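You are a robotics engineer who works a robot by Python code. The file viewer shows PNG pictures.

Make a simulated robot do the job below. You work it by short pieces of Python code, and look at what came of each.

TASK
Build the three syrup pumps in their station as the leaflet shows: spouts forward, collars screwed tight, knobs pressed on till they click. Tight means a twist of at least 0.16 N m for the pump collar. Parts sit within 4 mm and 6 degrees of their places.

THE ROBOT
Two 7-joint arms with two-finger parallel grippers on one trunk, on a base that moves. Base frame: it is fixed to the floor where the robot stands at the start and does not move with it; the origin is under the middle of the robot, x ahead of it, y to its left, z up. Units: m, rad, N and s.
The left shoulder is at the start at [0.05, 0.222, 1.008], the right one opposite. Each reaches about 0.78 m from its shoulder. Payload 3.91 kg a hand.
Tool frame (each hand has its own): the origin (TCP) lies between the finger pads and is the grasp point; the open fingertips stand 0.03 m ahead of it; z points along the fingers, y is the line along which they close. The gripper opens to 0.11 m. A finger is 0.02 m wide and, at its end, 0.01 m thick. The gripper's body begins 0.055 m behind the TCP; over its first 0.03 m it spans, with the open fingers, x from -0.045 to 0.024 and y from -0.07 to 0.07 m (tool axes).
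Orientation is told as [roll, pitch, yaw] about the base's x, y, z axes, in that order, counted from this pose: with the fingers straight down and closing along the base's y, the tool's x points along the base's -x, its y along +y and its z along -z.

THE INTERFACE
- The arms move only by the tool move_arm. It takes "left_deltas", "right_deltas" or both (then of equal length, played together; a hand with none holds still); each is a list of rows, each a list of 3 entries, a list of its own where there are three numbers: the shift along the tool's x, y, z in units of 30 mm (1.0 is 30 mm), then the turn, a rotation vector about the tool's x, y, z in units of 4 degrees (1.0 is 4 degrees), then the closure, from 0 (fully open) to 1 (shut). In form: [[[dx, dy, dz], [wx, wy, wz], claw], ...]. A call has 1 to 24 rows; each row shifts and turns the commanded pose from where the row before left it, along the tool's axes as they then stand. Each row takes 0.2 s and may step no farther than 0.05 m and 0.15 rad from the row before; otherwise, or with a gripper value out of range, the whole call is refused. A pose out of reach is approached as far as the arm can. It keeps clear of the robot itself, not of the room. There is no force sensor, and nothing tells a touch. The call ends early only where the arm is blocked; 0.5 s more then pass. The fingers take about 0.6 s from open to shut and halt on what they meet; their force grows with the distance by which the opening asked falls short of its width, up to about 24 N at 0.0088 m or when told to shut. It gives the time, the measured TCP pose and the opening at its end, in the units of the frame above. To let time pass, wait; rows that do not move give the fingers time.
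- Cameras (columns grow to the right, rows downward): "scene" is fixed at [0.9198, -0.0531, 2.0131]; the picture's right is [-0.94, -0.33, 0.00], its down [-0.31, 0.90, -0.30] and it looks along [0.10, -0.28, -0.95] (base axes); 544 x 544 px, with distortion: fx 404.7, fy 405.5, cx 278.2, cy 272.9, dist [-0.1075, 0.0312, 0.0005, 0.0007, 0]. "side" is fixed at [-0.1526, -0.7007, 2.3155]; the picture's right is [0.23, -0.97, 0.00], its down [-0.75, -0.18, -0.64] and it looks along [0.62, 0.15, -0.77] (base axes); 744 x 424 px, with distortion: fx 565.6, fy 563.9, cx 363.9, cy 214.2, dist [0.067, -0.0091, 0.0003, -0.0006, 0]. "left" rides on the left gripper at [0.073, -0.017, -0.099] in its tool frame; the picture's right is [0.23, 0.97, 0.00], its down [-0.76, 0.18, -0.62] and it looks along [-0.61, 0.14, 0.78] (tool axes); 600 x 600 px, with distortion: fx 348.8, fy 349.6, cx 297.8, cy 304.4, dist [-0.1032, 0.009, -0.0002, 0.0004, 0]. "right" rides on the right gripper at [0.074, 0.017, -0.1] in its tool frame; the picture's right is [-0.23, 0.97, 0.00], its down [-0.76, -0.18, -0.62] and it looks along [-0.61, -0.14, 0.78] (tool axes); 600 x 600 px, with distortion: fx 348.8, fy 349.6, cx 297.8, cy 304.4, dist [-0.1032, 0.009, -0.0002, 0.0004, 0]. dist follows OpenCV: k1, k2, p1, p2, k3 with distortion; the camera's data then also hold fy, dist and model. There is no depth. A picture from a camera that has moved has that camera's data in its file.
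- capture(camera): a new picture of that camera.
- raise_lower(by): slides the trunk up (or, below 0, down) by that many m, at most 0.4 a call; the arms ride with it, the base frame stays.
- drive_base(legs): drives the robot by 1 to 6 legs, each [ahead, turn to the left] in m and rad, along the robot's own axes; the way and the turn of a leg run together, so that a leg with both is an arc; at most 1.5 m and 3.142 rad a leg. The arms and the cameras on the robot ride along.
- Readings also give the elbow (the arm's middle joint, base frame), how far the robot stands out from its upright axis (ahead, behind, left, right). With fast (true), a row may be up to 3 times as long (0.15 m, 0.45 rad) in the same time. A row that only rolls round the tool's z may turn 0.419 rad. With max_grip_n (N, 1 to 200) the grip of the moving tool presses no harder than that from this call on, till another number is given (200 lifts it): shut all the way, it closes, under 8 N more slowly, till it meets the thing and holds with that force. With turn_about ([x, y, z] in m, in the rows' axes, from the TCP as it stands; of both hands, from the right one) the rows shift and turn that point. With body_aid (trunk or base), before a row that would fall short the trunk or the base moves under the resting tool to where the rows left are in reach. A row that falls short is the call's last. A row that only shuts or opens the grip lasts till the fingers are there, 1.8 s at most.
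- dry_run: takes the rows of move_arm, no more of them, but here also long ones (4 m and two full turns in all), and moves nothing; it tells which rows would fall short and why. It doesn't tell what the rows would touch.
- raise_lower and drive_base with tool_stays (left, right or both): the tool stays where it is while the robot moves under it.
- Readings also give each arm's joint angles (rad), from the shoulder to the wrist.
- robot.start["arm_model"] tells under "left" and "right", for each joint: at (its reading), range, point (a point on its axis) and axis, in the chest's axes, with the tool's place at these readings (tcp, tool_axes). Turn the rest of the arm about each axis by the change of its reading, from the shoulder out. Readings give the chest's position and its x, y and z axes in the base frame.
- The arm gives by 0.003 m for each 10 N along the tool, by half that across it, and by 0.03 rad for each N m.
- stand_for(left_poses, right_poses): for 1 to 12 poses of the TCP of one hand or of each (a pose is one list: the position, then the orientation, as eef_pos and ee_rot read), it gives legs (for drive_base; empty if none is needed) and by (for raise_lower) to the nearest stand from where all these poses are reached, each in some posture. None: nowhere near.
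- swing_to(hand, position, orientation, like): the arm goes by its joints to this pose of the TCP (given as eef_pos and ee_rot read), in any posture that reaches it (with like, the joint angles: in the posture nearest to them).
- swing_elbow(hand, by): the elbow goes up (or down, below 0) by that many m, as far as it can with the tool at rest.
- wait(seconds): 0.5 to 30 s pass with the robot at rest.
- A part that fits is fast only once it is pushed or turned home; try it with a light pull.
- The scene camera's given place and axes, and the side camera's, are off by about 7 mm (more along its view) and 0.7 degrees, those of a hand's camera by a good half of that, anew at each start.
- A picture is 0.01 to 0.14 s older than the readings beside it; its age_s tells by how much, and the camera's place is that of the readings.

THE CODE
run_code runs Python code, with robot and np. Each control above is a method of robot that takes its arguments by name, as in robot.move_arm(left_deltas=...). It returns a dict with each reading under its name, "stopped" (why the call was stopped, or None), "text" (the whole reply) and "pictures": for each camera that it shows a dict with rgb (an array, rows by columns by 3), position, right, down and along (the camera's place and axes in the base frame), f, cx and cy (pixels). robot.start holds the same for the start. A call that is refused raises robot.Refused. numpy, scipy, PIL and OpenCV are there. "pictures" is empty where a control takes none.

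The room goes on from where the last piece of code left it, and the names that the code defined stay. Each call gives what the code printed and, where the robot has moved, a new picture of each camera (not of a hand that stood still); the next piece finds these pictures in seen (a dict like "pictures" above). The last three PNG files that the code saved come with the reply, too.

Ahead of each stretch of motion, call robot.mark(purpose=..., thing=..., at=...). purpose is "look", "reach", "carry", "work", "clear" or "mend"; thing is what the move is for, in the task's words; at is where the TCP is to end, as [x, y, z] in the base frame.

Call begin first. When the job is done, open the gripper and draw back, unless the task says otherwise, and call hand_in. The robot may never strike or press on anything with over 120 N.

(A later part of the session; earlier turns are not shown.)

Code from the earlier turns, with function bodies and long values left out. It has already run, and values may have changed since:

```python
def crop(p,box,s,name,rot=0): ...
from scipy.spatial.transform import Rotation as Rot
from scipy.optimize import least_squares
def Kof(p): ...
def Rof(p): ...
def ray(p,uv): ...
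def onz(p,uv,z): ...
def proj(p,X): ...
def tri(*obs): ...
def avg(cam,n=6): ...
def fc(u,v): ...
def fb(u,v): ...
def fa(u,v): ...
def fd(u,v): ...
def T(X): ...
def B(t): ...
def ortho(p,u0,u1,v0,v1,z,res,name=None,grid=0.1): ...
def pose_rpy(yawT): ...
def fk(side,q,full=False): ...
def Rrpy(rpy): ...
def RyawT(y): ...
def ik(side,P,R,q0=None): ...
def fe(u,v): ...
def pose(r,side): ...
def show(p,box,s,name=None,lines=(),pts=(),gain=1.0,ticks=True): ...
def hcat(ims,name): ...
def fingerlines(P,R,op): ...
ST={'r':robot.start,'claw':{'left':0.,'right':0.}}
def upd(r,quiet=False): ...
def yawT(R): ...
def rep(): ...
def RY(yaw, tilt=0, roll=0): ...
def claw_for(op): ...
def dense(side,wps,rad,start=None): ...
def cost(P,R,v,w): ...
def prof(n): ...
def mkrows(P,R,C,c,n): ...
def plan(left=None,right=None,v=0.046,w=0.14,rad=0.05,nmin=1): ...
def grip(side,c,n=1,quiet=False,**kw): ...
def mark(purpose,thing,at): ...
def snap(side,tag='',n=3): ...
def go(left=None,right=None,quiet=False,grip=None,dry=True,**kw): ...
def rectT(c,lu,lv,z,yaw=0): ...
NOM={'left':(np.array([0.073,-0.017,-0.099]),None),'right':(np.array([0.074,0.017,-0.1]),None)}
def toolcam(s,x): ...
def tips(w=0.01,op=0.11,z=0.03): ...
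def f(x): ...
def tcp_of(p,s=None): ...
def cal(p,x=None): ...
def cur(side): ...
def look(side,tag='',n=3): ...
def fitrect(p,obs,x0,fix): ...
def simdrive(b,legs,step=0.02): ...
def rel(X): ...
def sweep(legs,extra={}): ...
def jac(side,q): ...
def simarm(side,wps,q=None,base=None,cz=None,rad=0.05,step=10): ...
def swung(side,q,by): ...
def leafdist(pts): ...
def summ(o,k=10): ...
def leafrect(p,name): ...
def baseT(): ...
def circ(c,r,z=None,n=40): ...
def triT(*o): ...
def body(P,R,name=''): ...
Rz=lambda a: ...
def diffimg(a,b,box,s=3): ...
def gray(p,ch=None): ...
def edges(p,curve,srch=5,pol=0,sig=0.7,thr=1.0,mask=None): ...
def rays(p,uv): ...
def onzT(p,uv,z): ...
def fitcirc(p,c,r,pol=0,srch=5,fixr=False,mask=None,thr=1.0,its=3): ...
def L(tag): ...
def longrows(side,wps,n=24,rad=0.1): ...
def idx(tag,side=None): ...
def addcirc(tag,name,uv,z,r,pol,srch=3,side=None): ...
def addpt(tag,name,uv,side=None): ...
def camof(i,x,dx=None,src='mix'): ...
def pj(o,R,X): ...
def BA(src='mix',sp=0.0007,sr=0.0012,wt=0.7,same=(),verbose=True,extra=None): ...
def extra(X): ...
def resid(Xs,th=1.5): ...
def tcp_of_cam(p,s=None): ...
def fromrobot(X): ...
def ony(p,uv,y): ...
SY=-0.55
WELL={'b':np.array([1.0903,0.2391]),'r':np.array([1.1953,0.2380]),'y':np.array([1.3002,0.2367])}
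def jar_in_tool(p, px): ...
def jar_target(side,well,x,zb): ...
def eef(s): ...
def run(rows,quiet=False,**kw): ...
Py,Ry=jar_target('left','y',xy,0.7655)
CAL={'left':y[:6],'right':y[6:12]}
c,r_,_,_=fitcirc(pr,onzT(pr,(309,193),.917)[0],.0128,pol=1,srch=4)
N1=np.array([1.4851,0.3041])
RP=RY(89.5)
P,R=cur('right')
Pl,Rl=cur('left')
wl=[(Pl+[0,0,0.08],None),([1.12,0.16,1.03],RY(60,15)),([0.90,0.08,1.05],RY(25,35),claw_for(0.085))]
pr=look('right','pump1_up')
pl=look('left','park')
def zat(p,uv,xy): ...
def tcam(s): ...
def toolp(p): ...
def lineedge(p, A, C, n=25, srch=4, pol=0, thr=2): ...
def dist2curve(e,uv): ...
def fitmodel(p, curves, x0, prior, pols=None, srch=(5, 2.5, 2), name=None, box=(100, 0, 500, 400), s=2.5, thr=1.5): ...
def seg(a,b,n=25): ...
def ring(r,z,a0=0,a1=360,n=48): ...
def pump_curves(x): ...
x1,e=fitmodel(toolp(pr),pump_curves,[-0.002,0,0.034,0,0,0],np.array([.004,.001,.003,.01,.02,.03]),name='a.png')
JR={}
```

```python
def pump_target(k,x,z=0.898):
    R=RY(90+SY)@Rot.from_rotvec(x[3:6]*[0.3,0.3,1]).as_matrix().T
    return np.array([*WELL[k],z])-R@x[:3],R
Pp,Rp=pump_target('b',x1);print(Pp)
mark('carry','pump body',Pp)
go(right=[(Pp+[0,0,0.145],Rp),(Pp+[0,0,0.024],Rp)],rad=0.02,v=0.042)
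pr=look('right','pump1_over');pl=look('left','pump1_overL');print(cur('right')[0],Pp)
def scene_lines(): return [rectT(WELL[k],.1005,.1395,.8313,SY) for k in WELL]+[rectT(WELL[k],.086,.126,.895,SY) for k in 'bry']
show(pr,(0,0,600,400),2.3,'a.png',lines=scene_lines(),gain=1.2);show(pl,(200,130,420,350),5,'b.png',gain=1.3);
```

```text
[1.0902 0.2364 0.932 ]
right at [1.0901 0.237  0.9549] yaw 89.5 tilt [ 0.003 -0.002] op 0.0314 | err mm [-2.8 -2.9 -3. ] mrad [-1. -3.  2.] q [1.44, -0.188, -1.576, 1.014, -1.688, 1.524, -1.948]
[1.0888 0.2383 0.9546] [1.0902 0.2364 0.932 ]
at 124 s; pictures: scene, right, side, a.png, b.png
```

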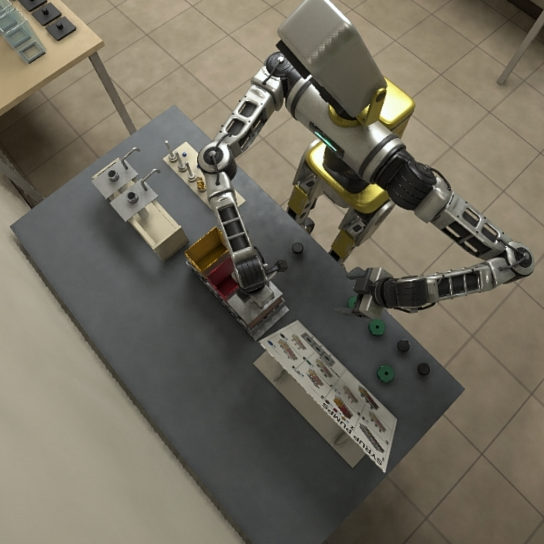

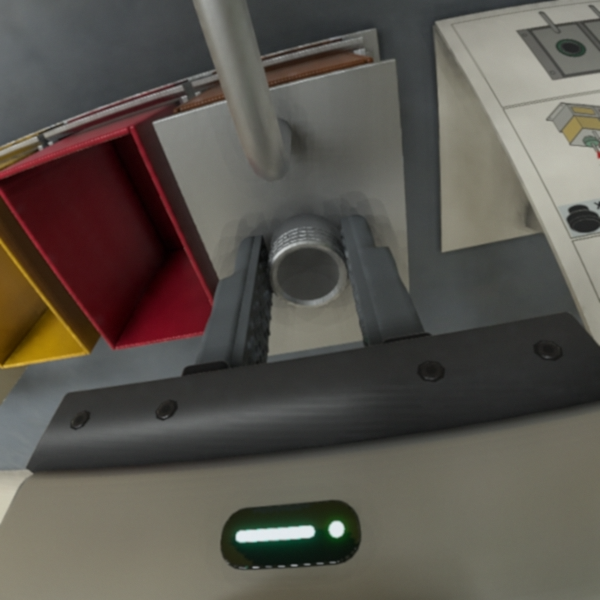

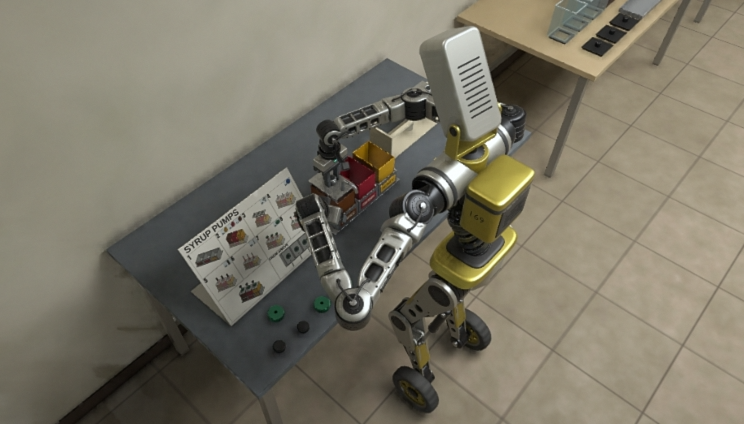

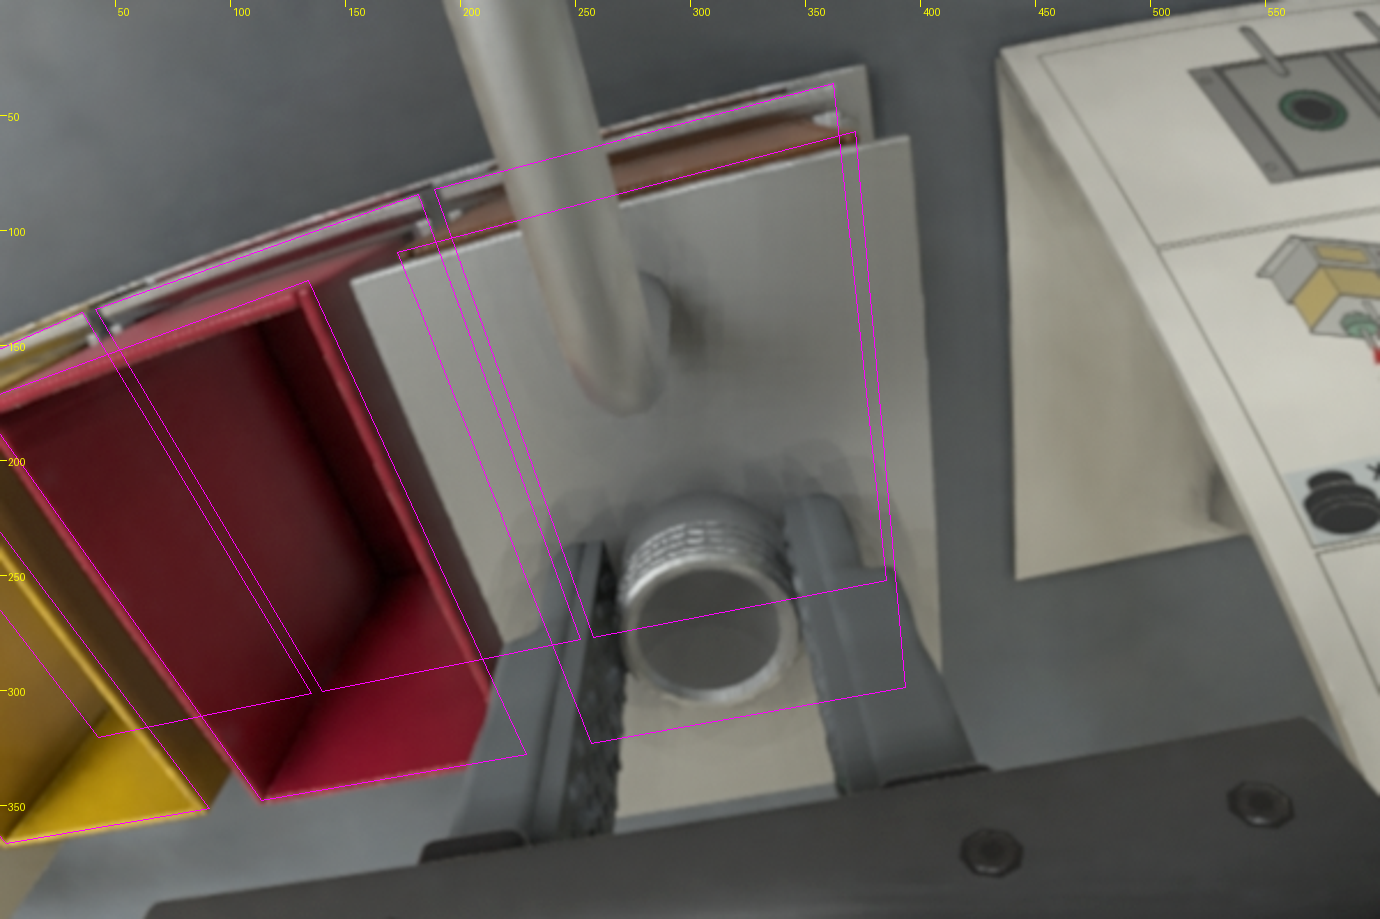

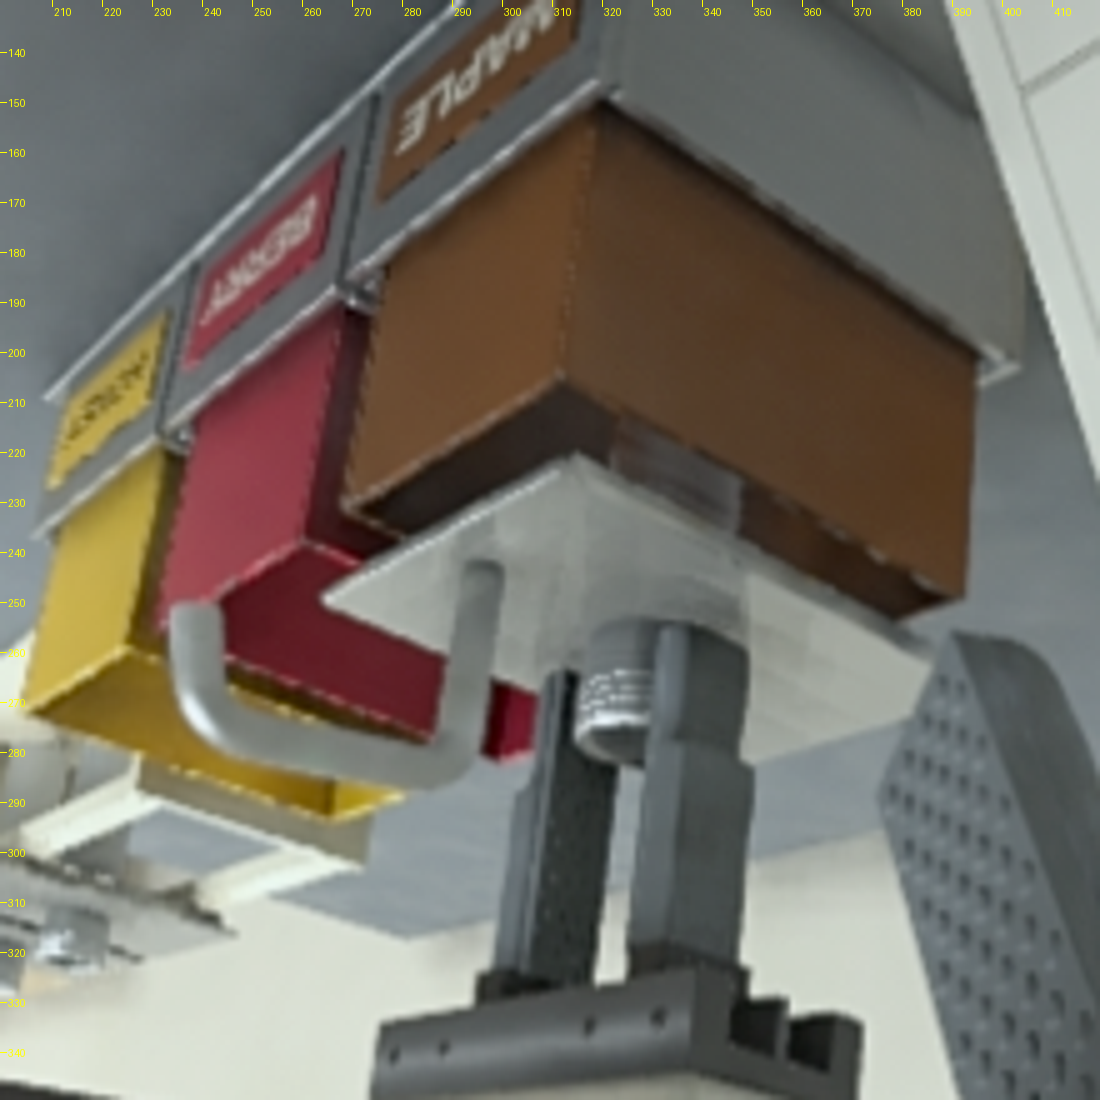

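```python
go(right=[(Pp+[0,0,0.013],Rp),(Pp,Rp)],rad=0.003,v=0.008)
pr=look('right','pump1_in');pl=look('left','pump1_inL');print(cur('right')[0],Pp)
print(fitmodel(toolp(pr),pump_curves,x1,np.array([.004,.001,.003,.01,.02,.03])))
show(pr,(0,0,600,400),2.3,'a.png',lines=scene_lines(),gain=1.2);show(pl,(220,160,410,300),6,'b.png',gain=1.3);
```

```text
right at [1.092  0.2347 0.935 ] yaw 89.5 tilt [ 0.003 -0.004] op 0.0314 | err mm [-2.2 -3.3 -0.4] mrad [-4. -4.  3.] q [1.407, -0.18, -1.599, 1.019, -1.707, 1.491, -1.944]
[1.091  0.2364 0.934 ] [1.0902 0.2364 0.932 ]
(array([-0.0029, -0.0001,  0.0337, -0.0068, -0.0081,  0.0024]), 0.2342745434733589)
at 125 s; pictures: scene, right, side, a.png, b.png
```

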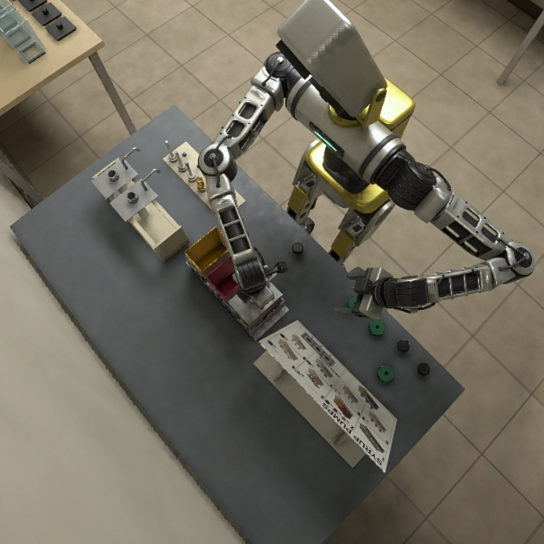

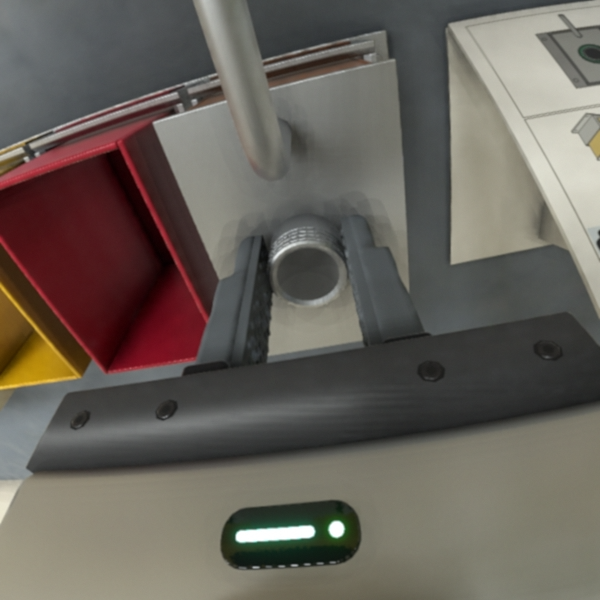

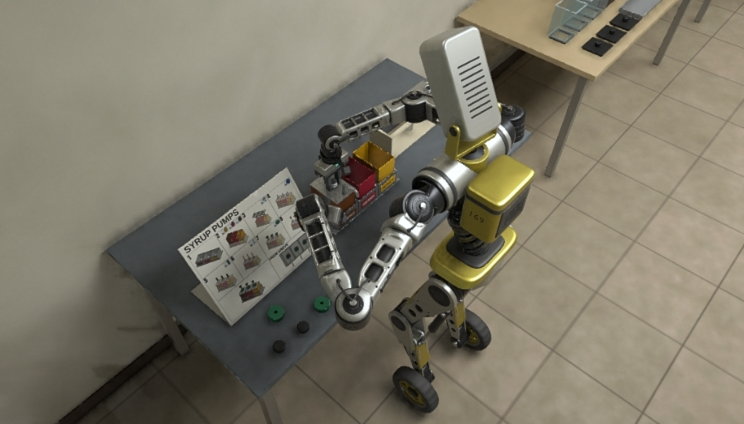

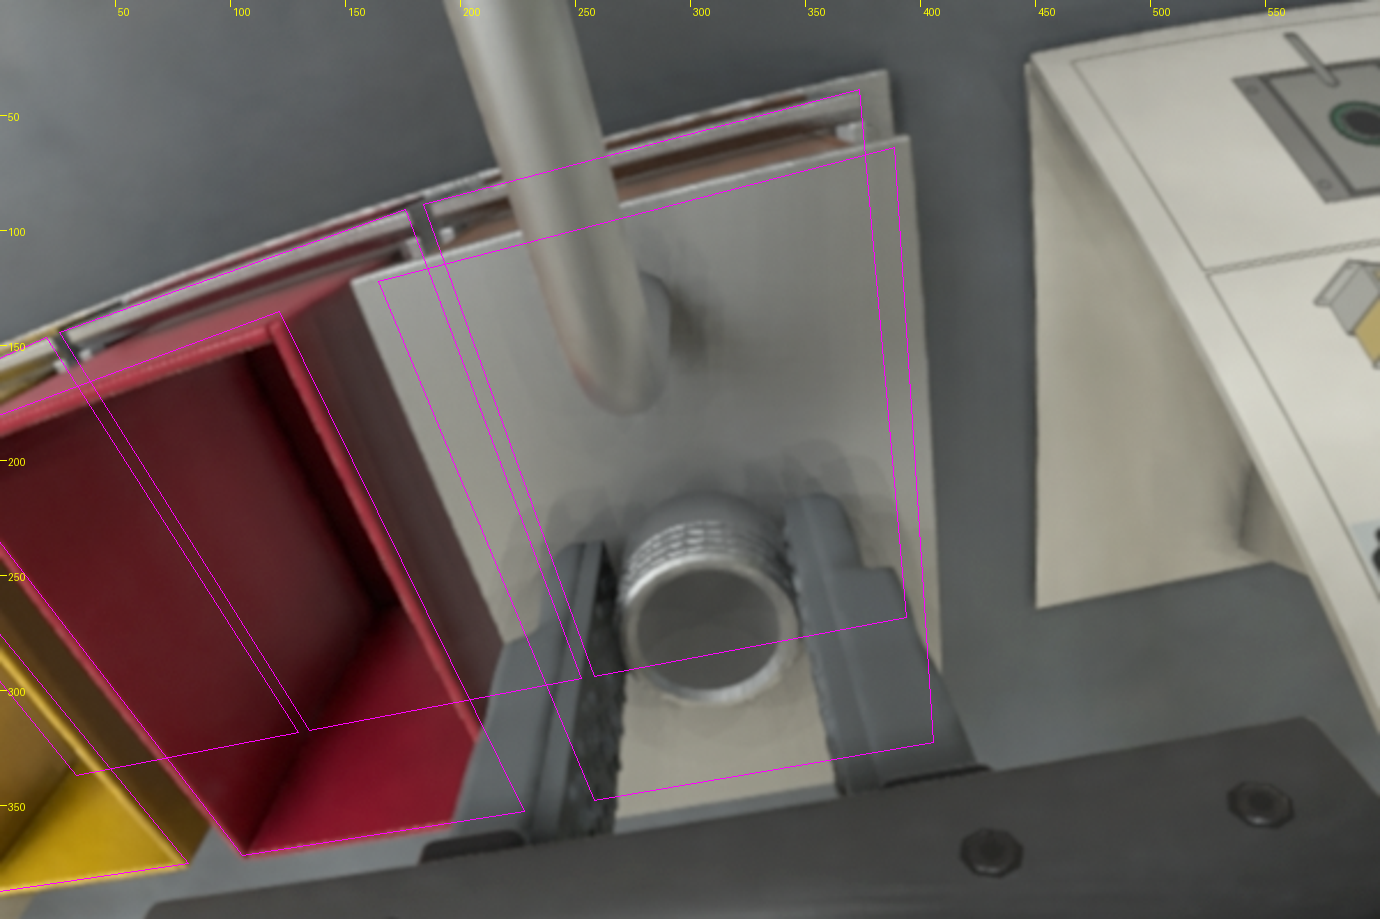

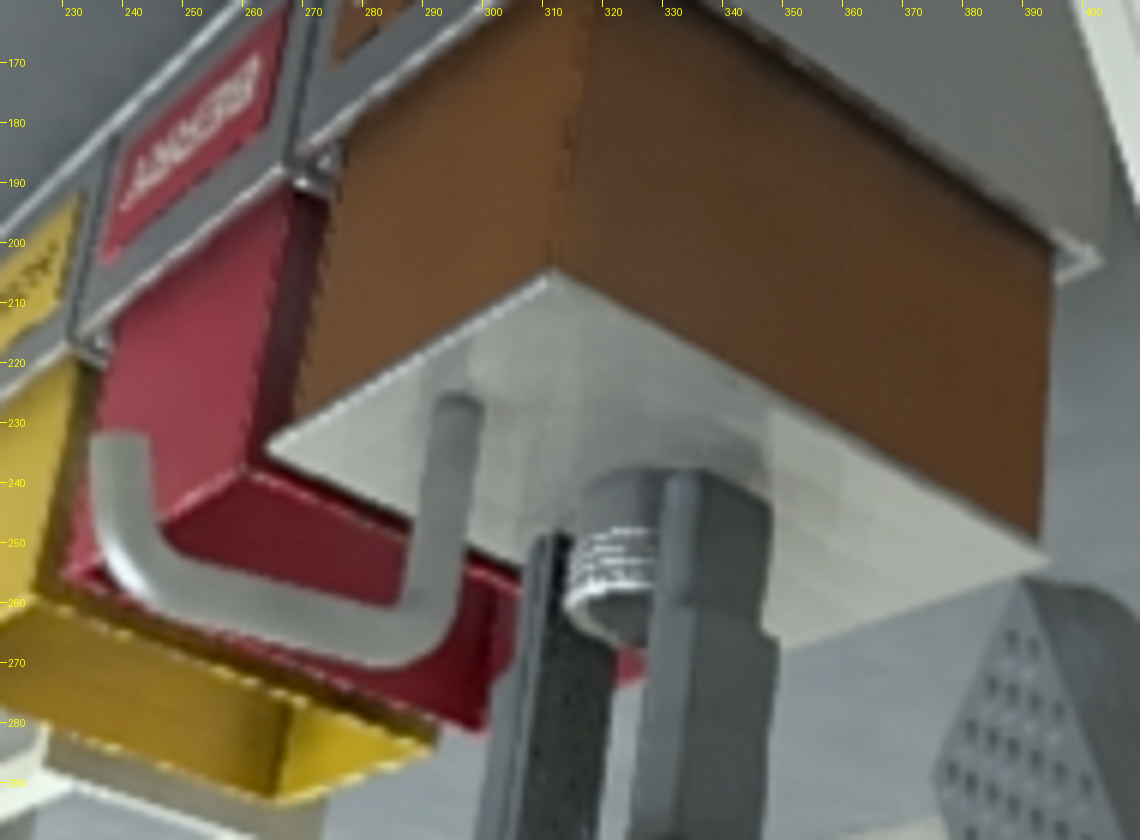

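```python
mark('clear','pump body',[1.09,0.236,1.0])
grip('right',claw_for(0.056))
pr2=look('right','pump1_rel');pl2=look('left','pump1_relL')
xx,e=fitmodel(toolp(pr2),pump_curves,x1,np.array([.004,.003,.004,.01,.02,.03]));print(xx,e);P,R=cur('right');print(P+R@xx[:3],(R@Rot.from_rotvec(xx[3:]).as_matrix())[:,2])
hcat([show(q,(255,190,405,275),5,gain=1.3) for q in(pl,pl2)],'b.png')
```

```text
right at [1.0928 0.2365 0.9355] yaw 89.5 tilt [ 0.003 -0.004] op 0.0553 | err mm [-1.4 -1.5  0.1] mrad [-4. -4.  3.] q [1.407, -0.18, -1.599, 1.016, -1.705, 1.489, -1.948]
[-0.0024  0.0007  0.0346 -0.0099 -0.0077  0.0025] 0.23714879397147065
[1.0915 0.2386 0.8992] [-0.0099  0.0017 -0.9999]
at 125 s; pictures: scene, right, side, b.png
```

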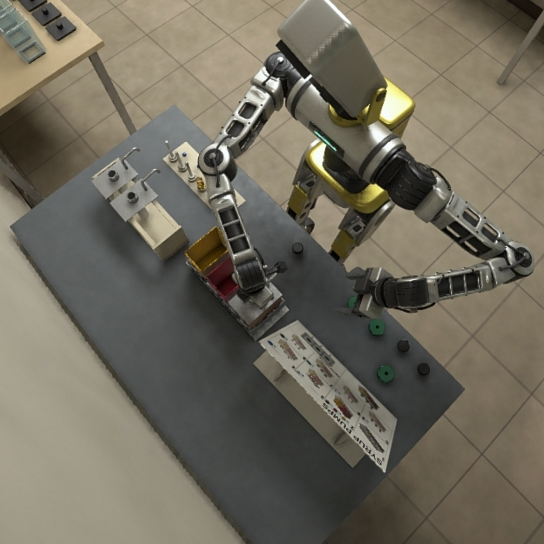

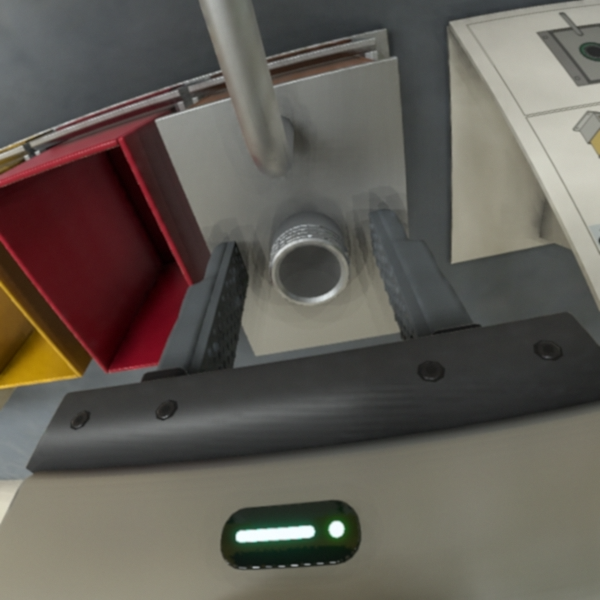

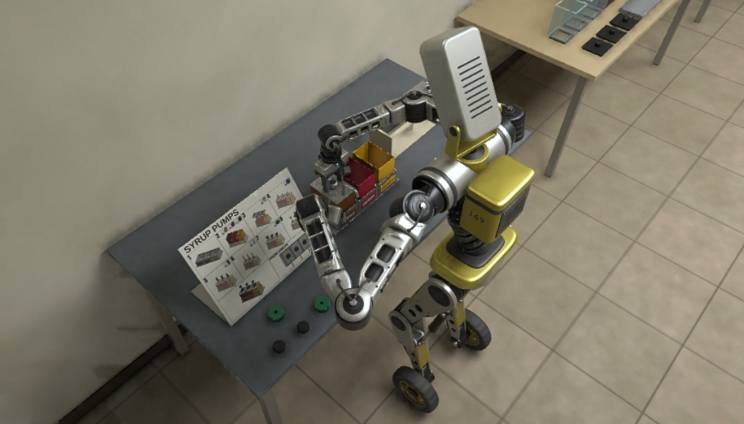

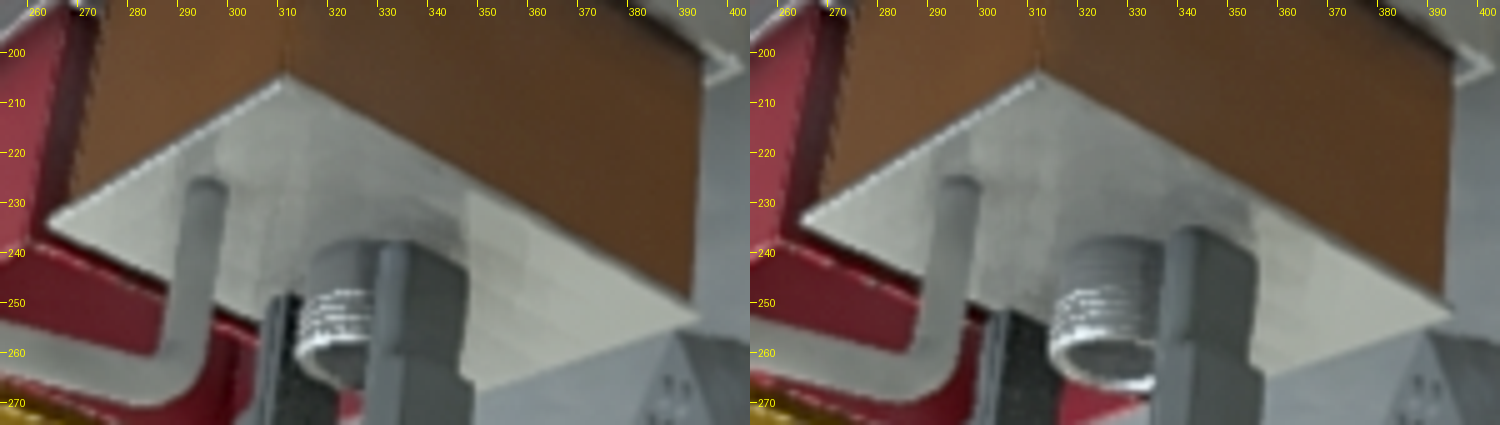

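```python
PR=np.array([.004,.001,.003,.01,.02,.03])
def fetch_pump(N,tag):
    P,R=cur('right');mark('reach','pump body',[*N,0.926])
    go(right=[([P[0],P[1],1.0],None),([N[0],N[1],1.0],RP),([N[0],N[1],0.9265],RP)],rad=0.045)
    p=look('right',tag+'_at');x,e=fitmodel(toolp(p),pump_curves,[0,0,0.034,-.007,-.008,0],np.array([.004,.004,.004,.01,.02,.03]),srch=(9,4,2));print('before grip',x,e)
    return x
x=fetch_pump(np.array([1.5955,0.3034]),'pump2')
show(L('pump2_at'),(100,0,500,400),2.5,'a.png');
```

```text
right at [1.5969 0.3003 0.9272] yaw 89.0 tilt [0.    0.001] op 0.0553 | err mm [-1.  -1.9 -0.7] mrad [-5. -1. -3.] q [1.361, 0.89, -1.503, 1.131, -1.649, 1.429, -2.904]
before grip [-0.0018  0.0007  0.0328 -0.0102 -0.0073 -0.0045] 0.3842374443334566
at 129 s; pictures: scene, right, side, a.png
```

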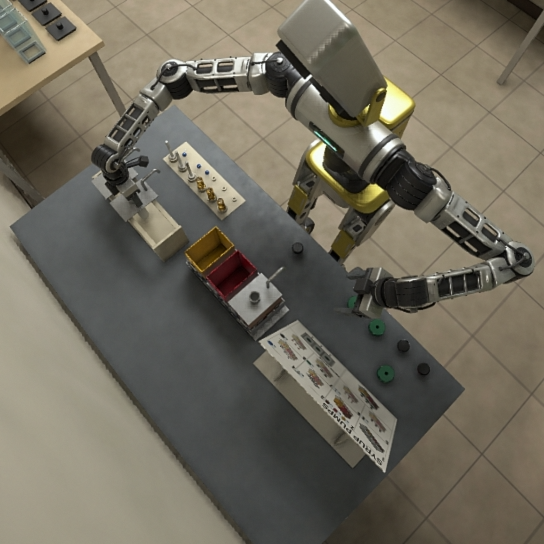

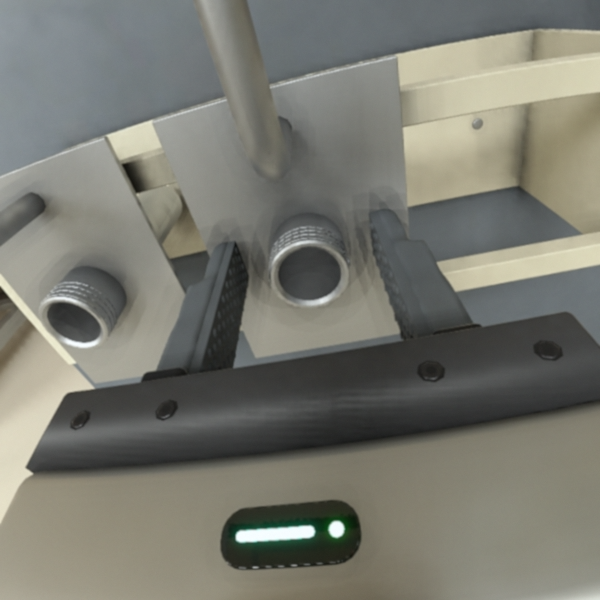

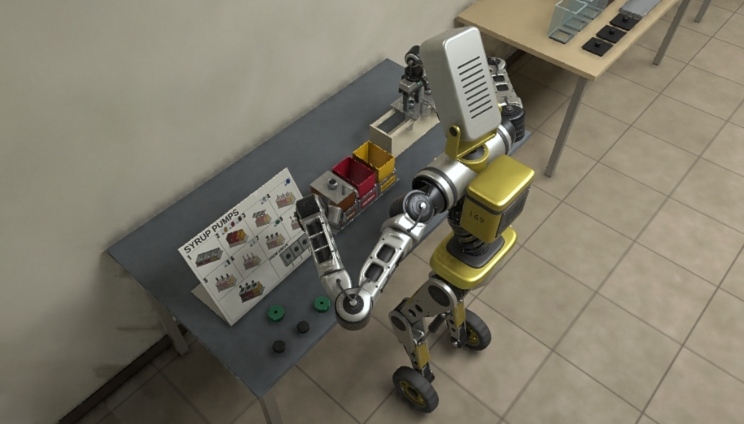

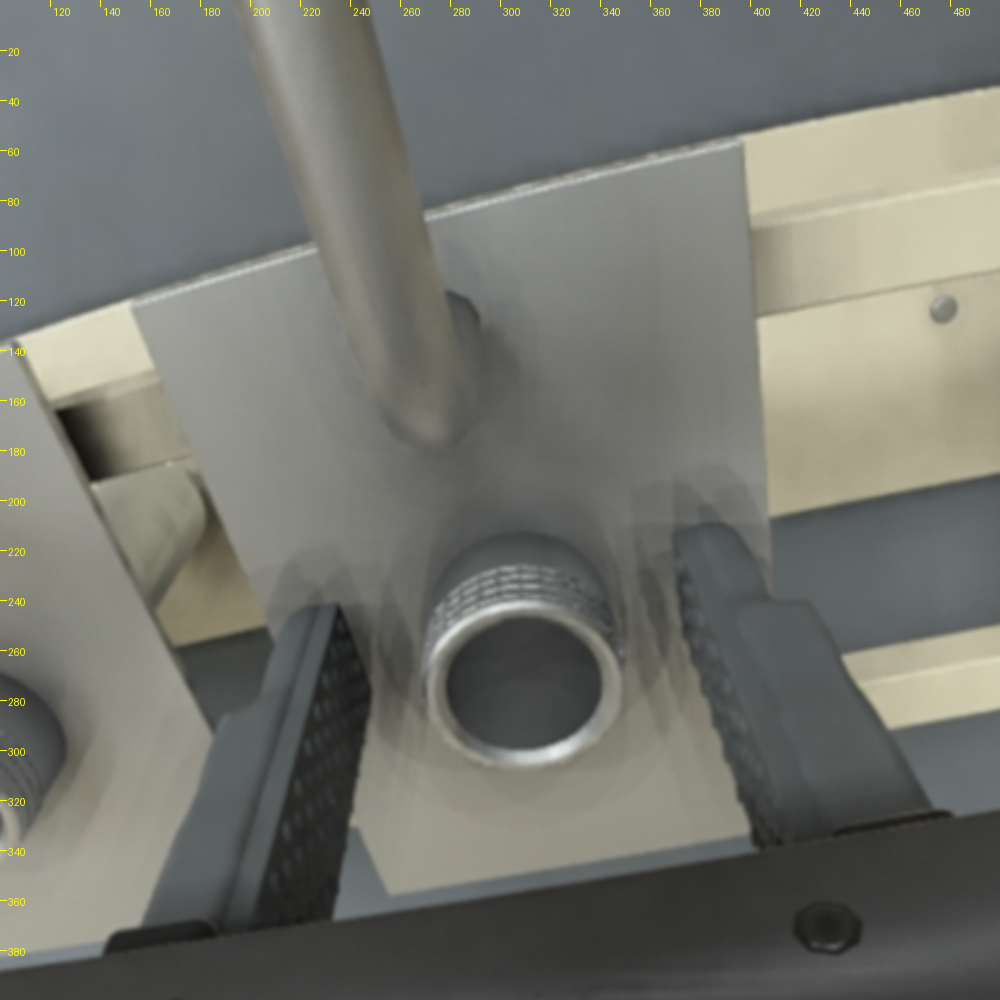

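```python
def carry_pump(k,tag,x0):
    grip('right',1.0,quiet=True);assert 0.028<ST['r']['right_opening']<0.036
    p=look('right',tag+'_grip');x,e=fitmodel(toolp(p),pump_curves,x0*[1,0,1,1,1,1],PR);print(x,e)
    Pp,Rp=pump_target(k,x,0.899);P,R=cur('right');mark('carry','pump body',Pp)
    go(right=[([P[0],P[1],1.08],None),(Pp+[0,0,0.145],Rp),(Pp+[0,0,0.024],Rp)],rad=0.022,v=0.044)
    p=look('right',tag+'_over');x2,e=fitmodel(toolp(p),pump_curves,x,PR);print(x2,e,cur('right')[0],Pp)
    show(p,(0,0,600,400),2.3,'a.png',lines=scene_lines(),gain=1.2)
    return Pp,Rp
Pp,Rp=carry_pump('r','pump2',x)
```

```text
right at [1.5974 0.3004 0.927 ] yaw 89.0 tilt [0.002 0.001] op 0.0317 | err mm [-0.5 -1.8 -0.9] mrad [-5. -3. -3.] q 
[-0.0018  0.0001  0.0327 -0.0163 -0.0077 -0.0071] 0.3553063917067277
right at [1.1982 0.2322 0.9593] yaw 89.1 tilt [ 0.003 -0.   ] op 0.0318 | err mm [ 0.  -4.4  1.9] mrad [-1.  1. -0.] q [1.466, 0.195, -1.59, 1.442, -1.67, 1.522, -1.895]
[-0.0021 -0.      0.0326 -0.0088 -0.0014  0.0004] 0.2491983740252465 [1.1964 0.2331 0.958 ] [1.1952 0.2363 0.9317]
at 133 s; pictures: scene, right, side, a.png
```

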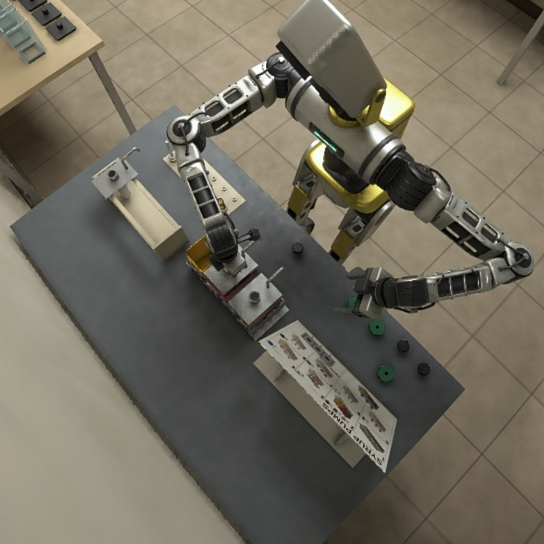

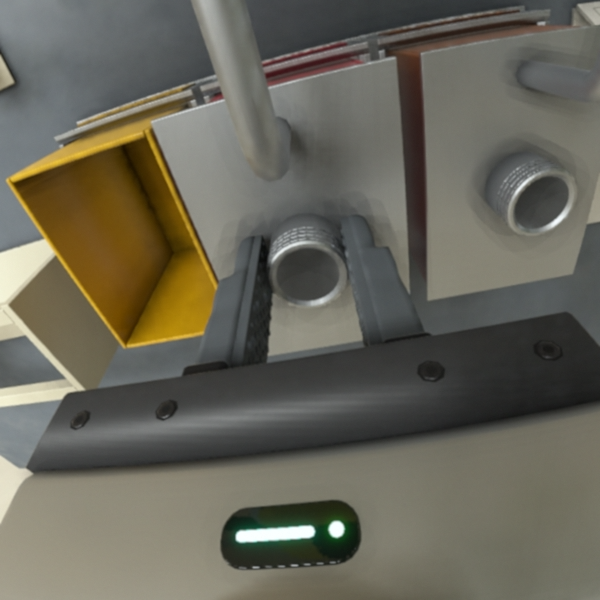

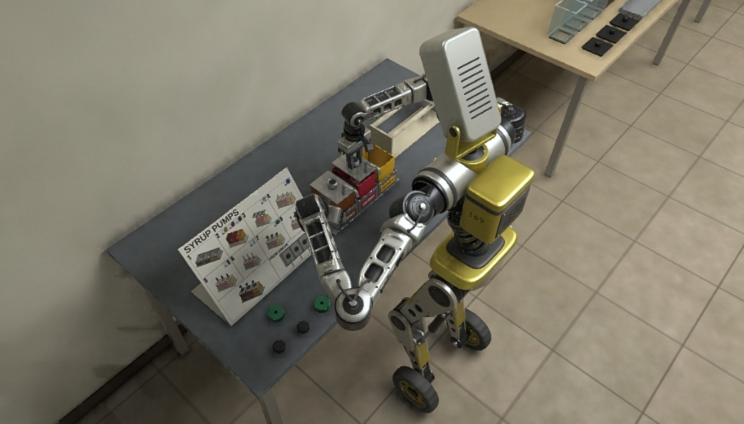

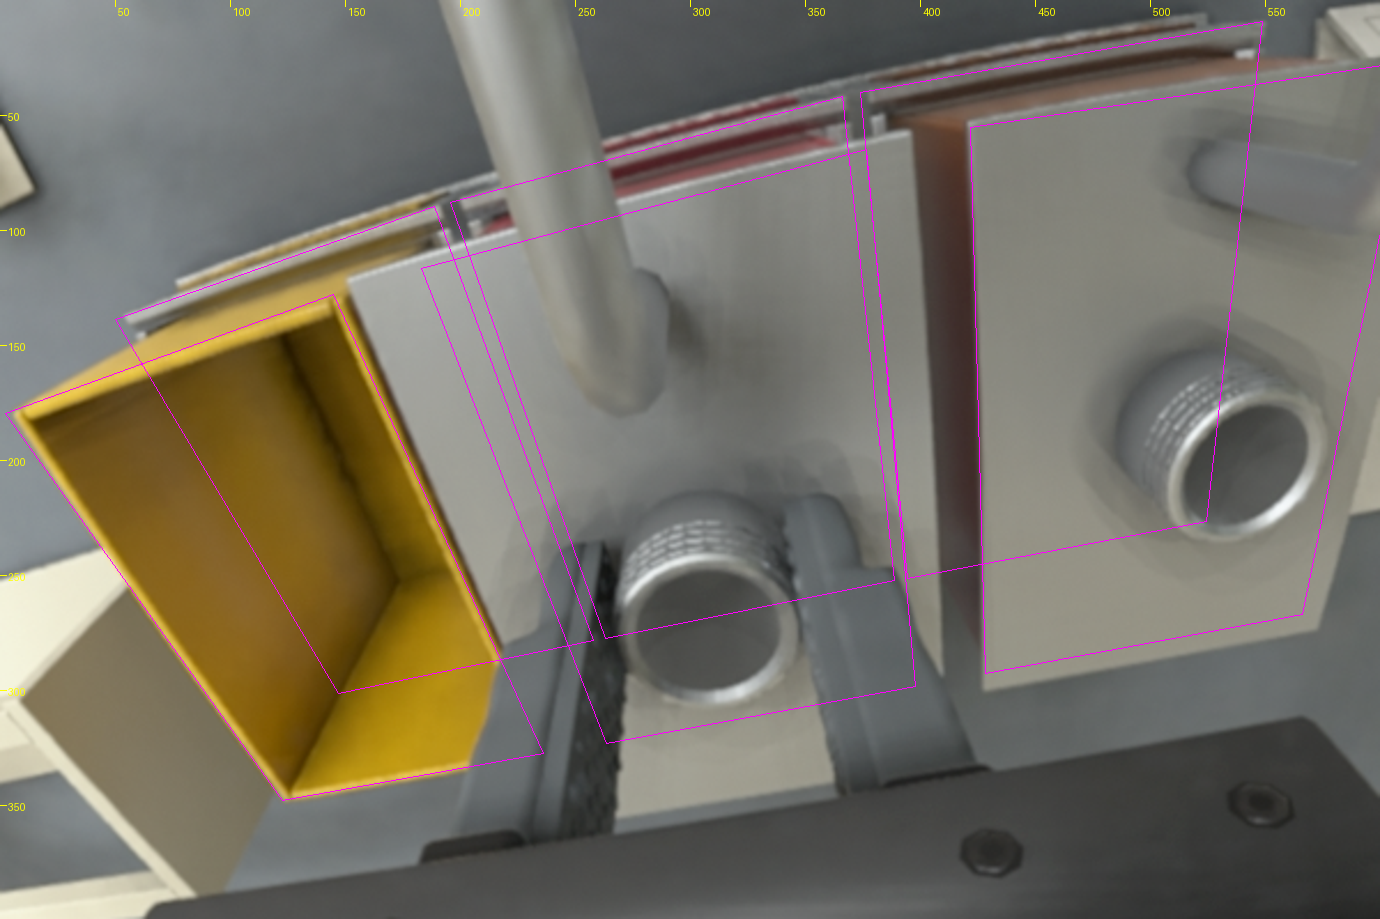

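```python
def seat_pump(k,tag,x,off=(0,0)):
    Pp,Rp=pump_target(k,x,0.899);Pp=Pp+[*off,0]
    go(right=[(Pp+[0,0,0.013],Rp),(Pp+[0,0,-0.0005],Rp)],rad=0.003,v=0.008)
    p=look('right',tag+'_in');P,R=cur('right');print('lid',P+R@x[:3])
    return P+R@x[:3]
x2=np.array([-0.002,0,0.0326,-0.009,-0.005,-0.001])
c=seat_pump('r','pump2',x2,(0.0004,0.0005))
pl=look('left','pump2_inL');show(pl,(200,160,410,300),6,'b.png',gain=1.3)
if c[2]<0.902:
    mark('clear','pump body',[1.195,0.236,1.0]);grip('right',claw_for(0.056),quiet=True)
    p=look('right','pump2_rel');xx,e=fitmodel(toolp(p),pump_curves,x2,np.array([.004,.003,.004,.01,.02,.03]));P,R=cur('right');print(P+R@xx[:3],(R@Rot.from_rotvec(xx[3:]).as_matrix())[:,2],e)
    print(robot.dry_run(**longrows('right',[([P[0],P[1],1.0],None),([1.7055,0.302,1.0],RY(65)),([1.7055,0.302,0.9265],RY(65)),([1.7055,0.302,1.08],RY(65))],rad=.03))['text'])
    summ(simarm('right',[([P[0],P[1],1.0],None),([1.7055,0.302,1.0],RY(65)),([1.7055,0.302,0.9265],RY(65)),([1.7055,0.302,1.08],RY(65))],rad=0.001),20)
```

```text
right at [1.196  0.2388 0.9355] yaw 89.1 tilt [0.0001 0.004 ] op 0.0318 | err mm [-1.3 -1.3  5. ] mrad [ 4.  4. -5.] q [1.428, 0.178, -1.613, 1.393, -1.702, 1.478, -1.923]
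lid [1.1959 0.2404 0.9036]
at 135 s; pictures: scene, right, side, b.png
```

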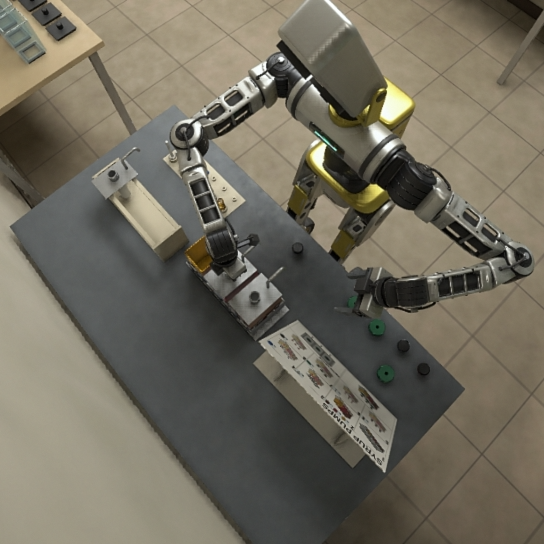

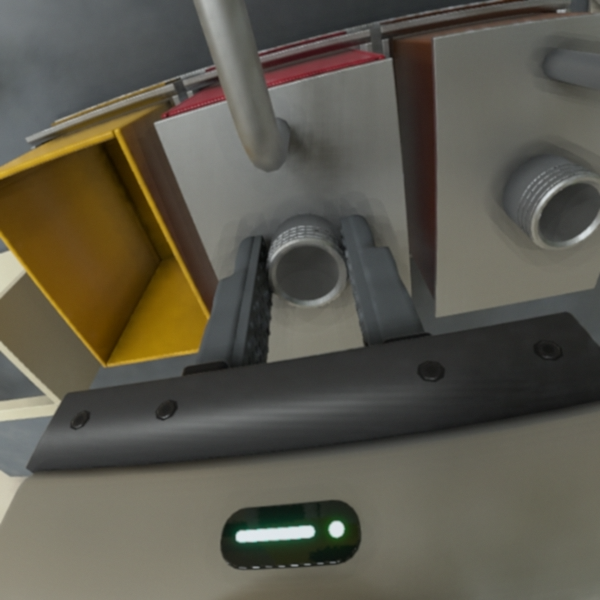

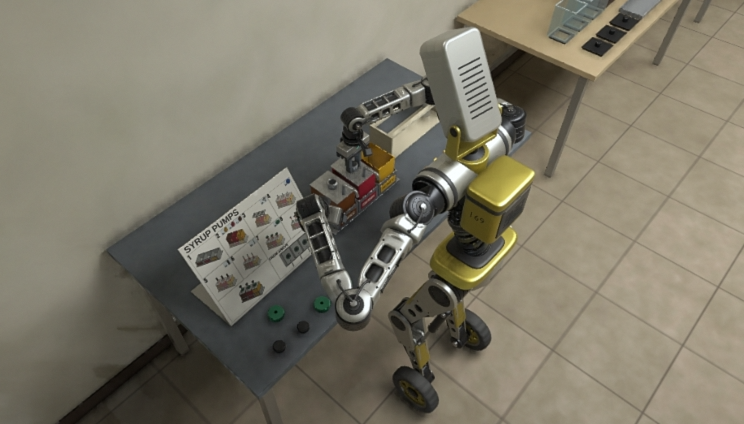

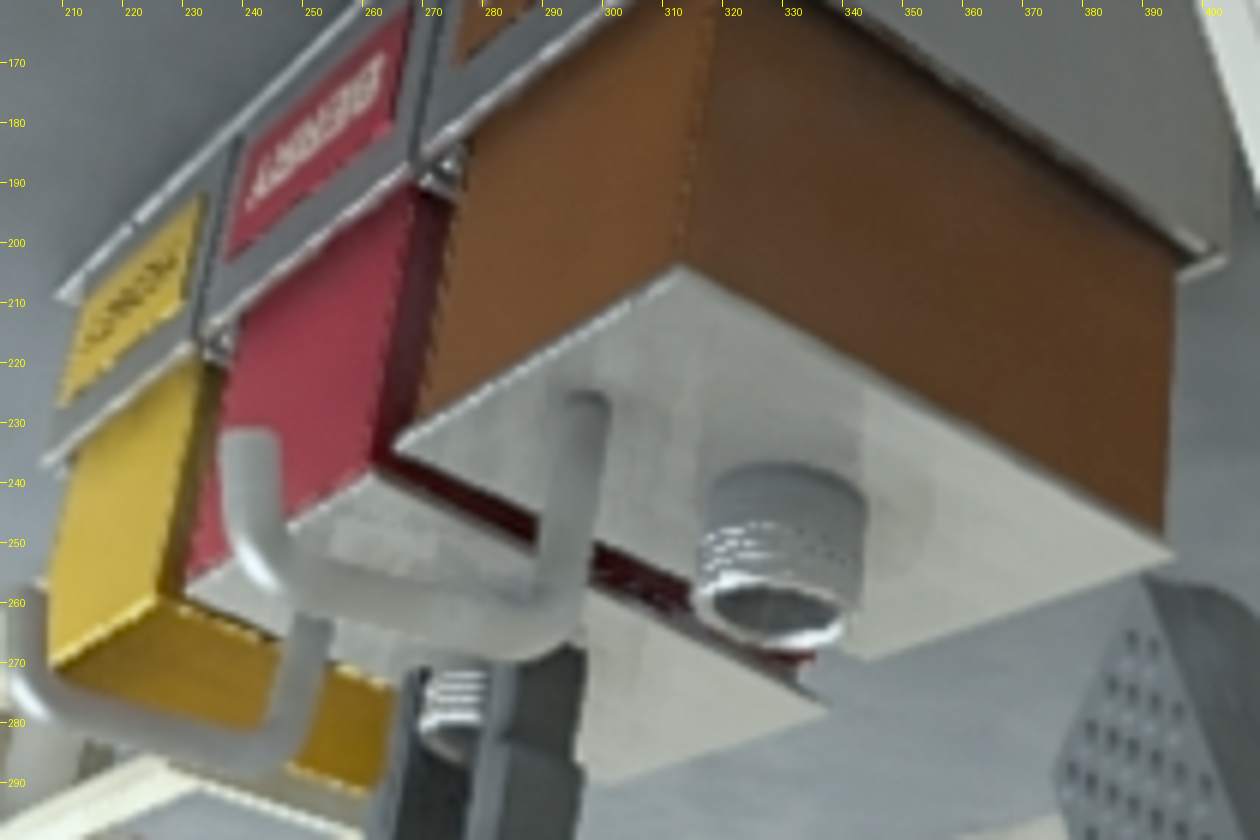

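```python
p=L('pump2_in');xx,im=fitmodel(toolp(p),pump_curves,x2+[0,0,0,0,-0.06,0],np.array([.004,.001,.004,.01,.08,.03]),srch=(8,4,2),name='');P,R=cur('right');print(xx,P+R@xx[:3],(R@Rot.from_rotvec(xx[3:]).as_matrix())[:,2])
im.save('a.png');show(p,(120,10,460,140),4,'b.png',lines=scene_lines()+[rectT(WELL['b'],.09,.13,.899,SY)],gain=1.2);
```

```text
[-0.002   0.      0.0326 -0.009  -0.065  -0.001 ] [1.1959 0.2404 0.9036] [-0.0085  0.0707 -0.9975]
at 135 s; pictures: a.png, b.png
```

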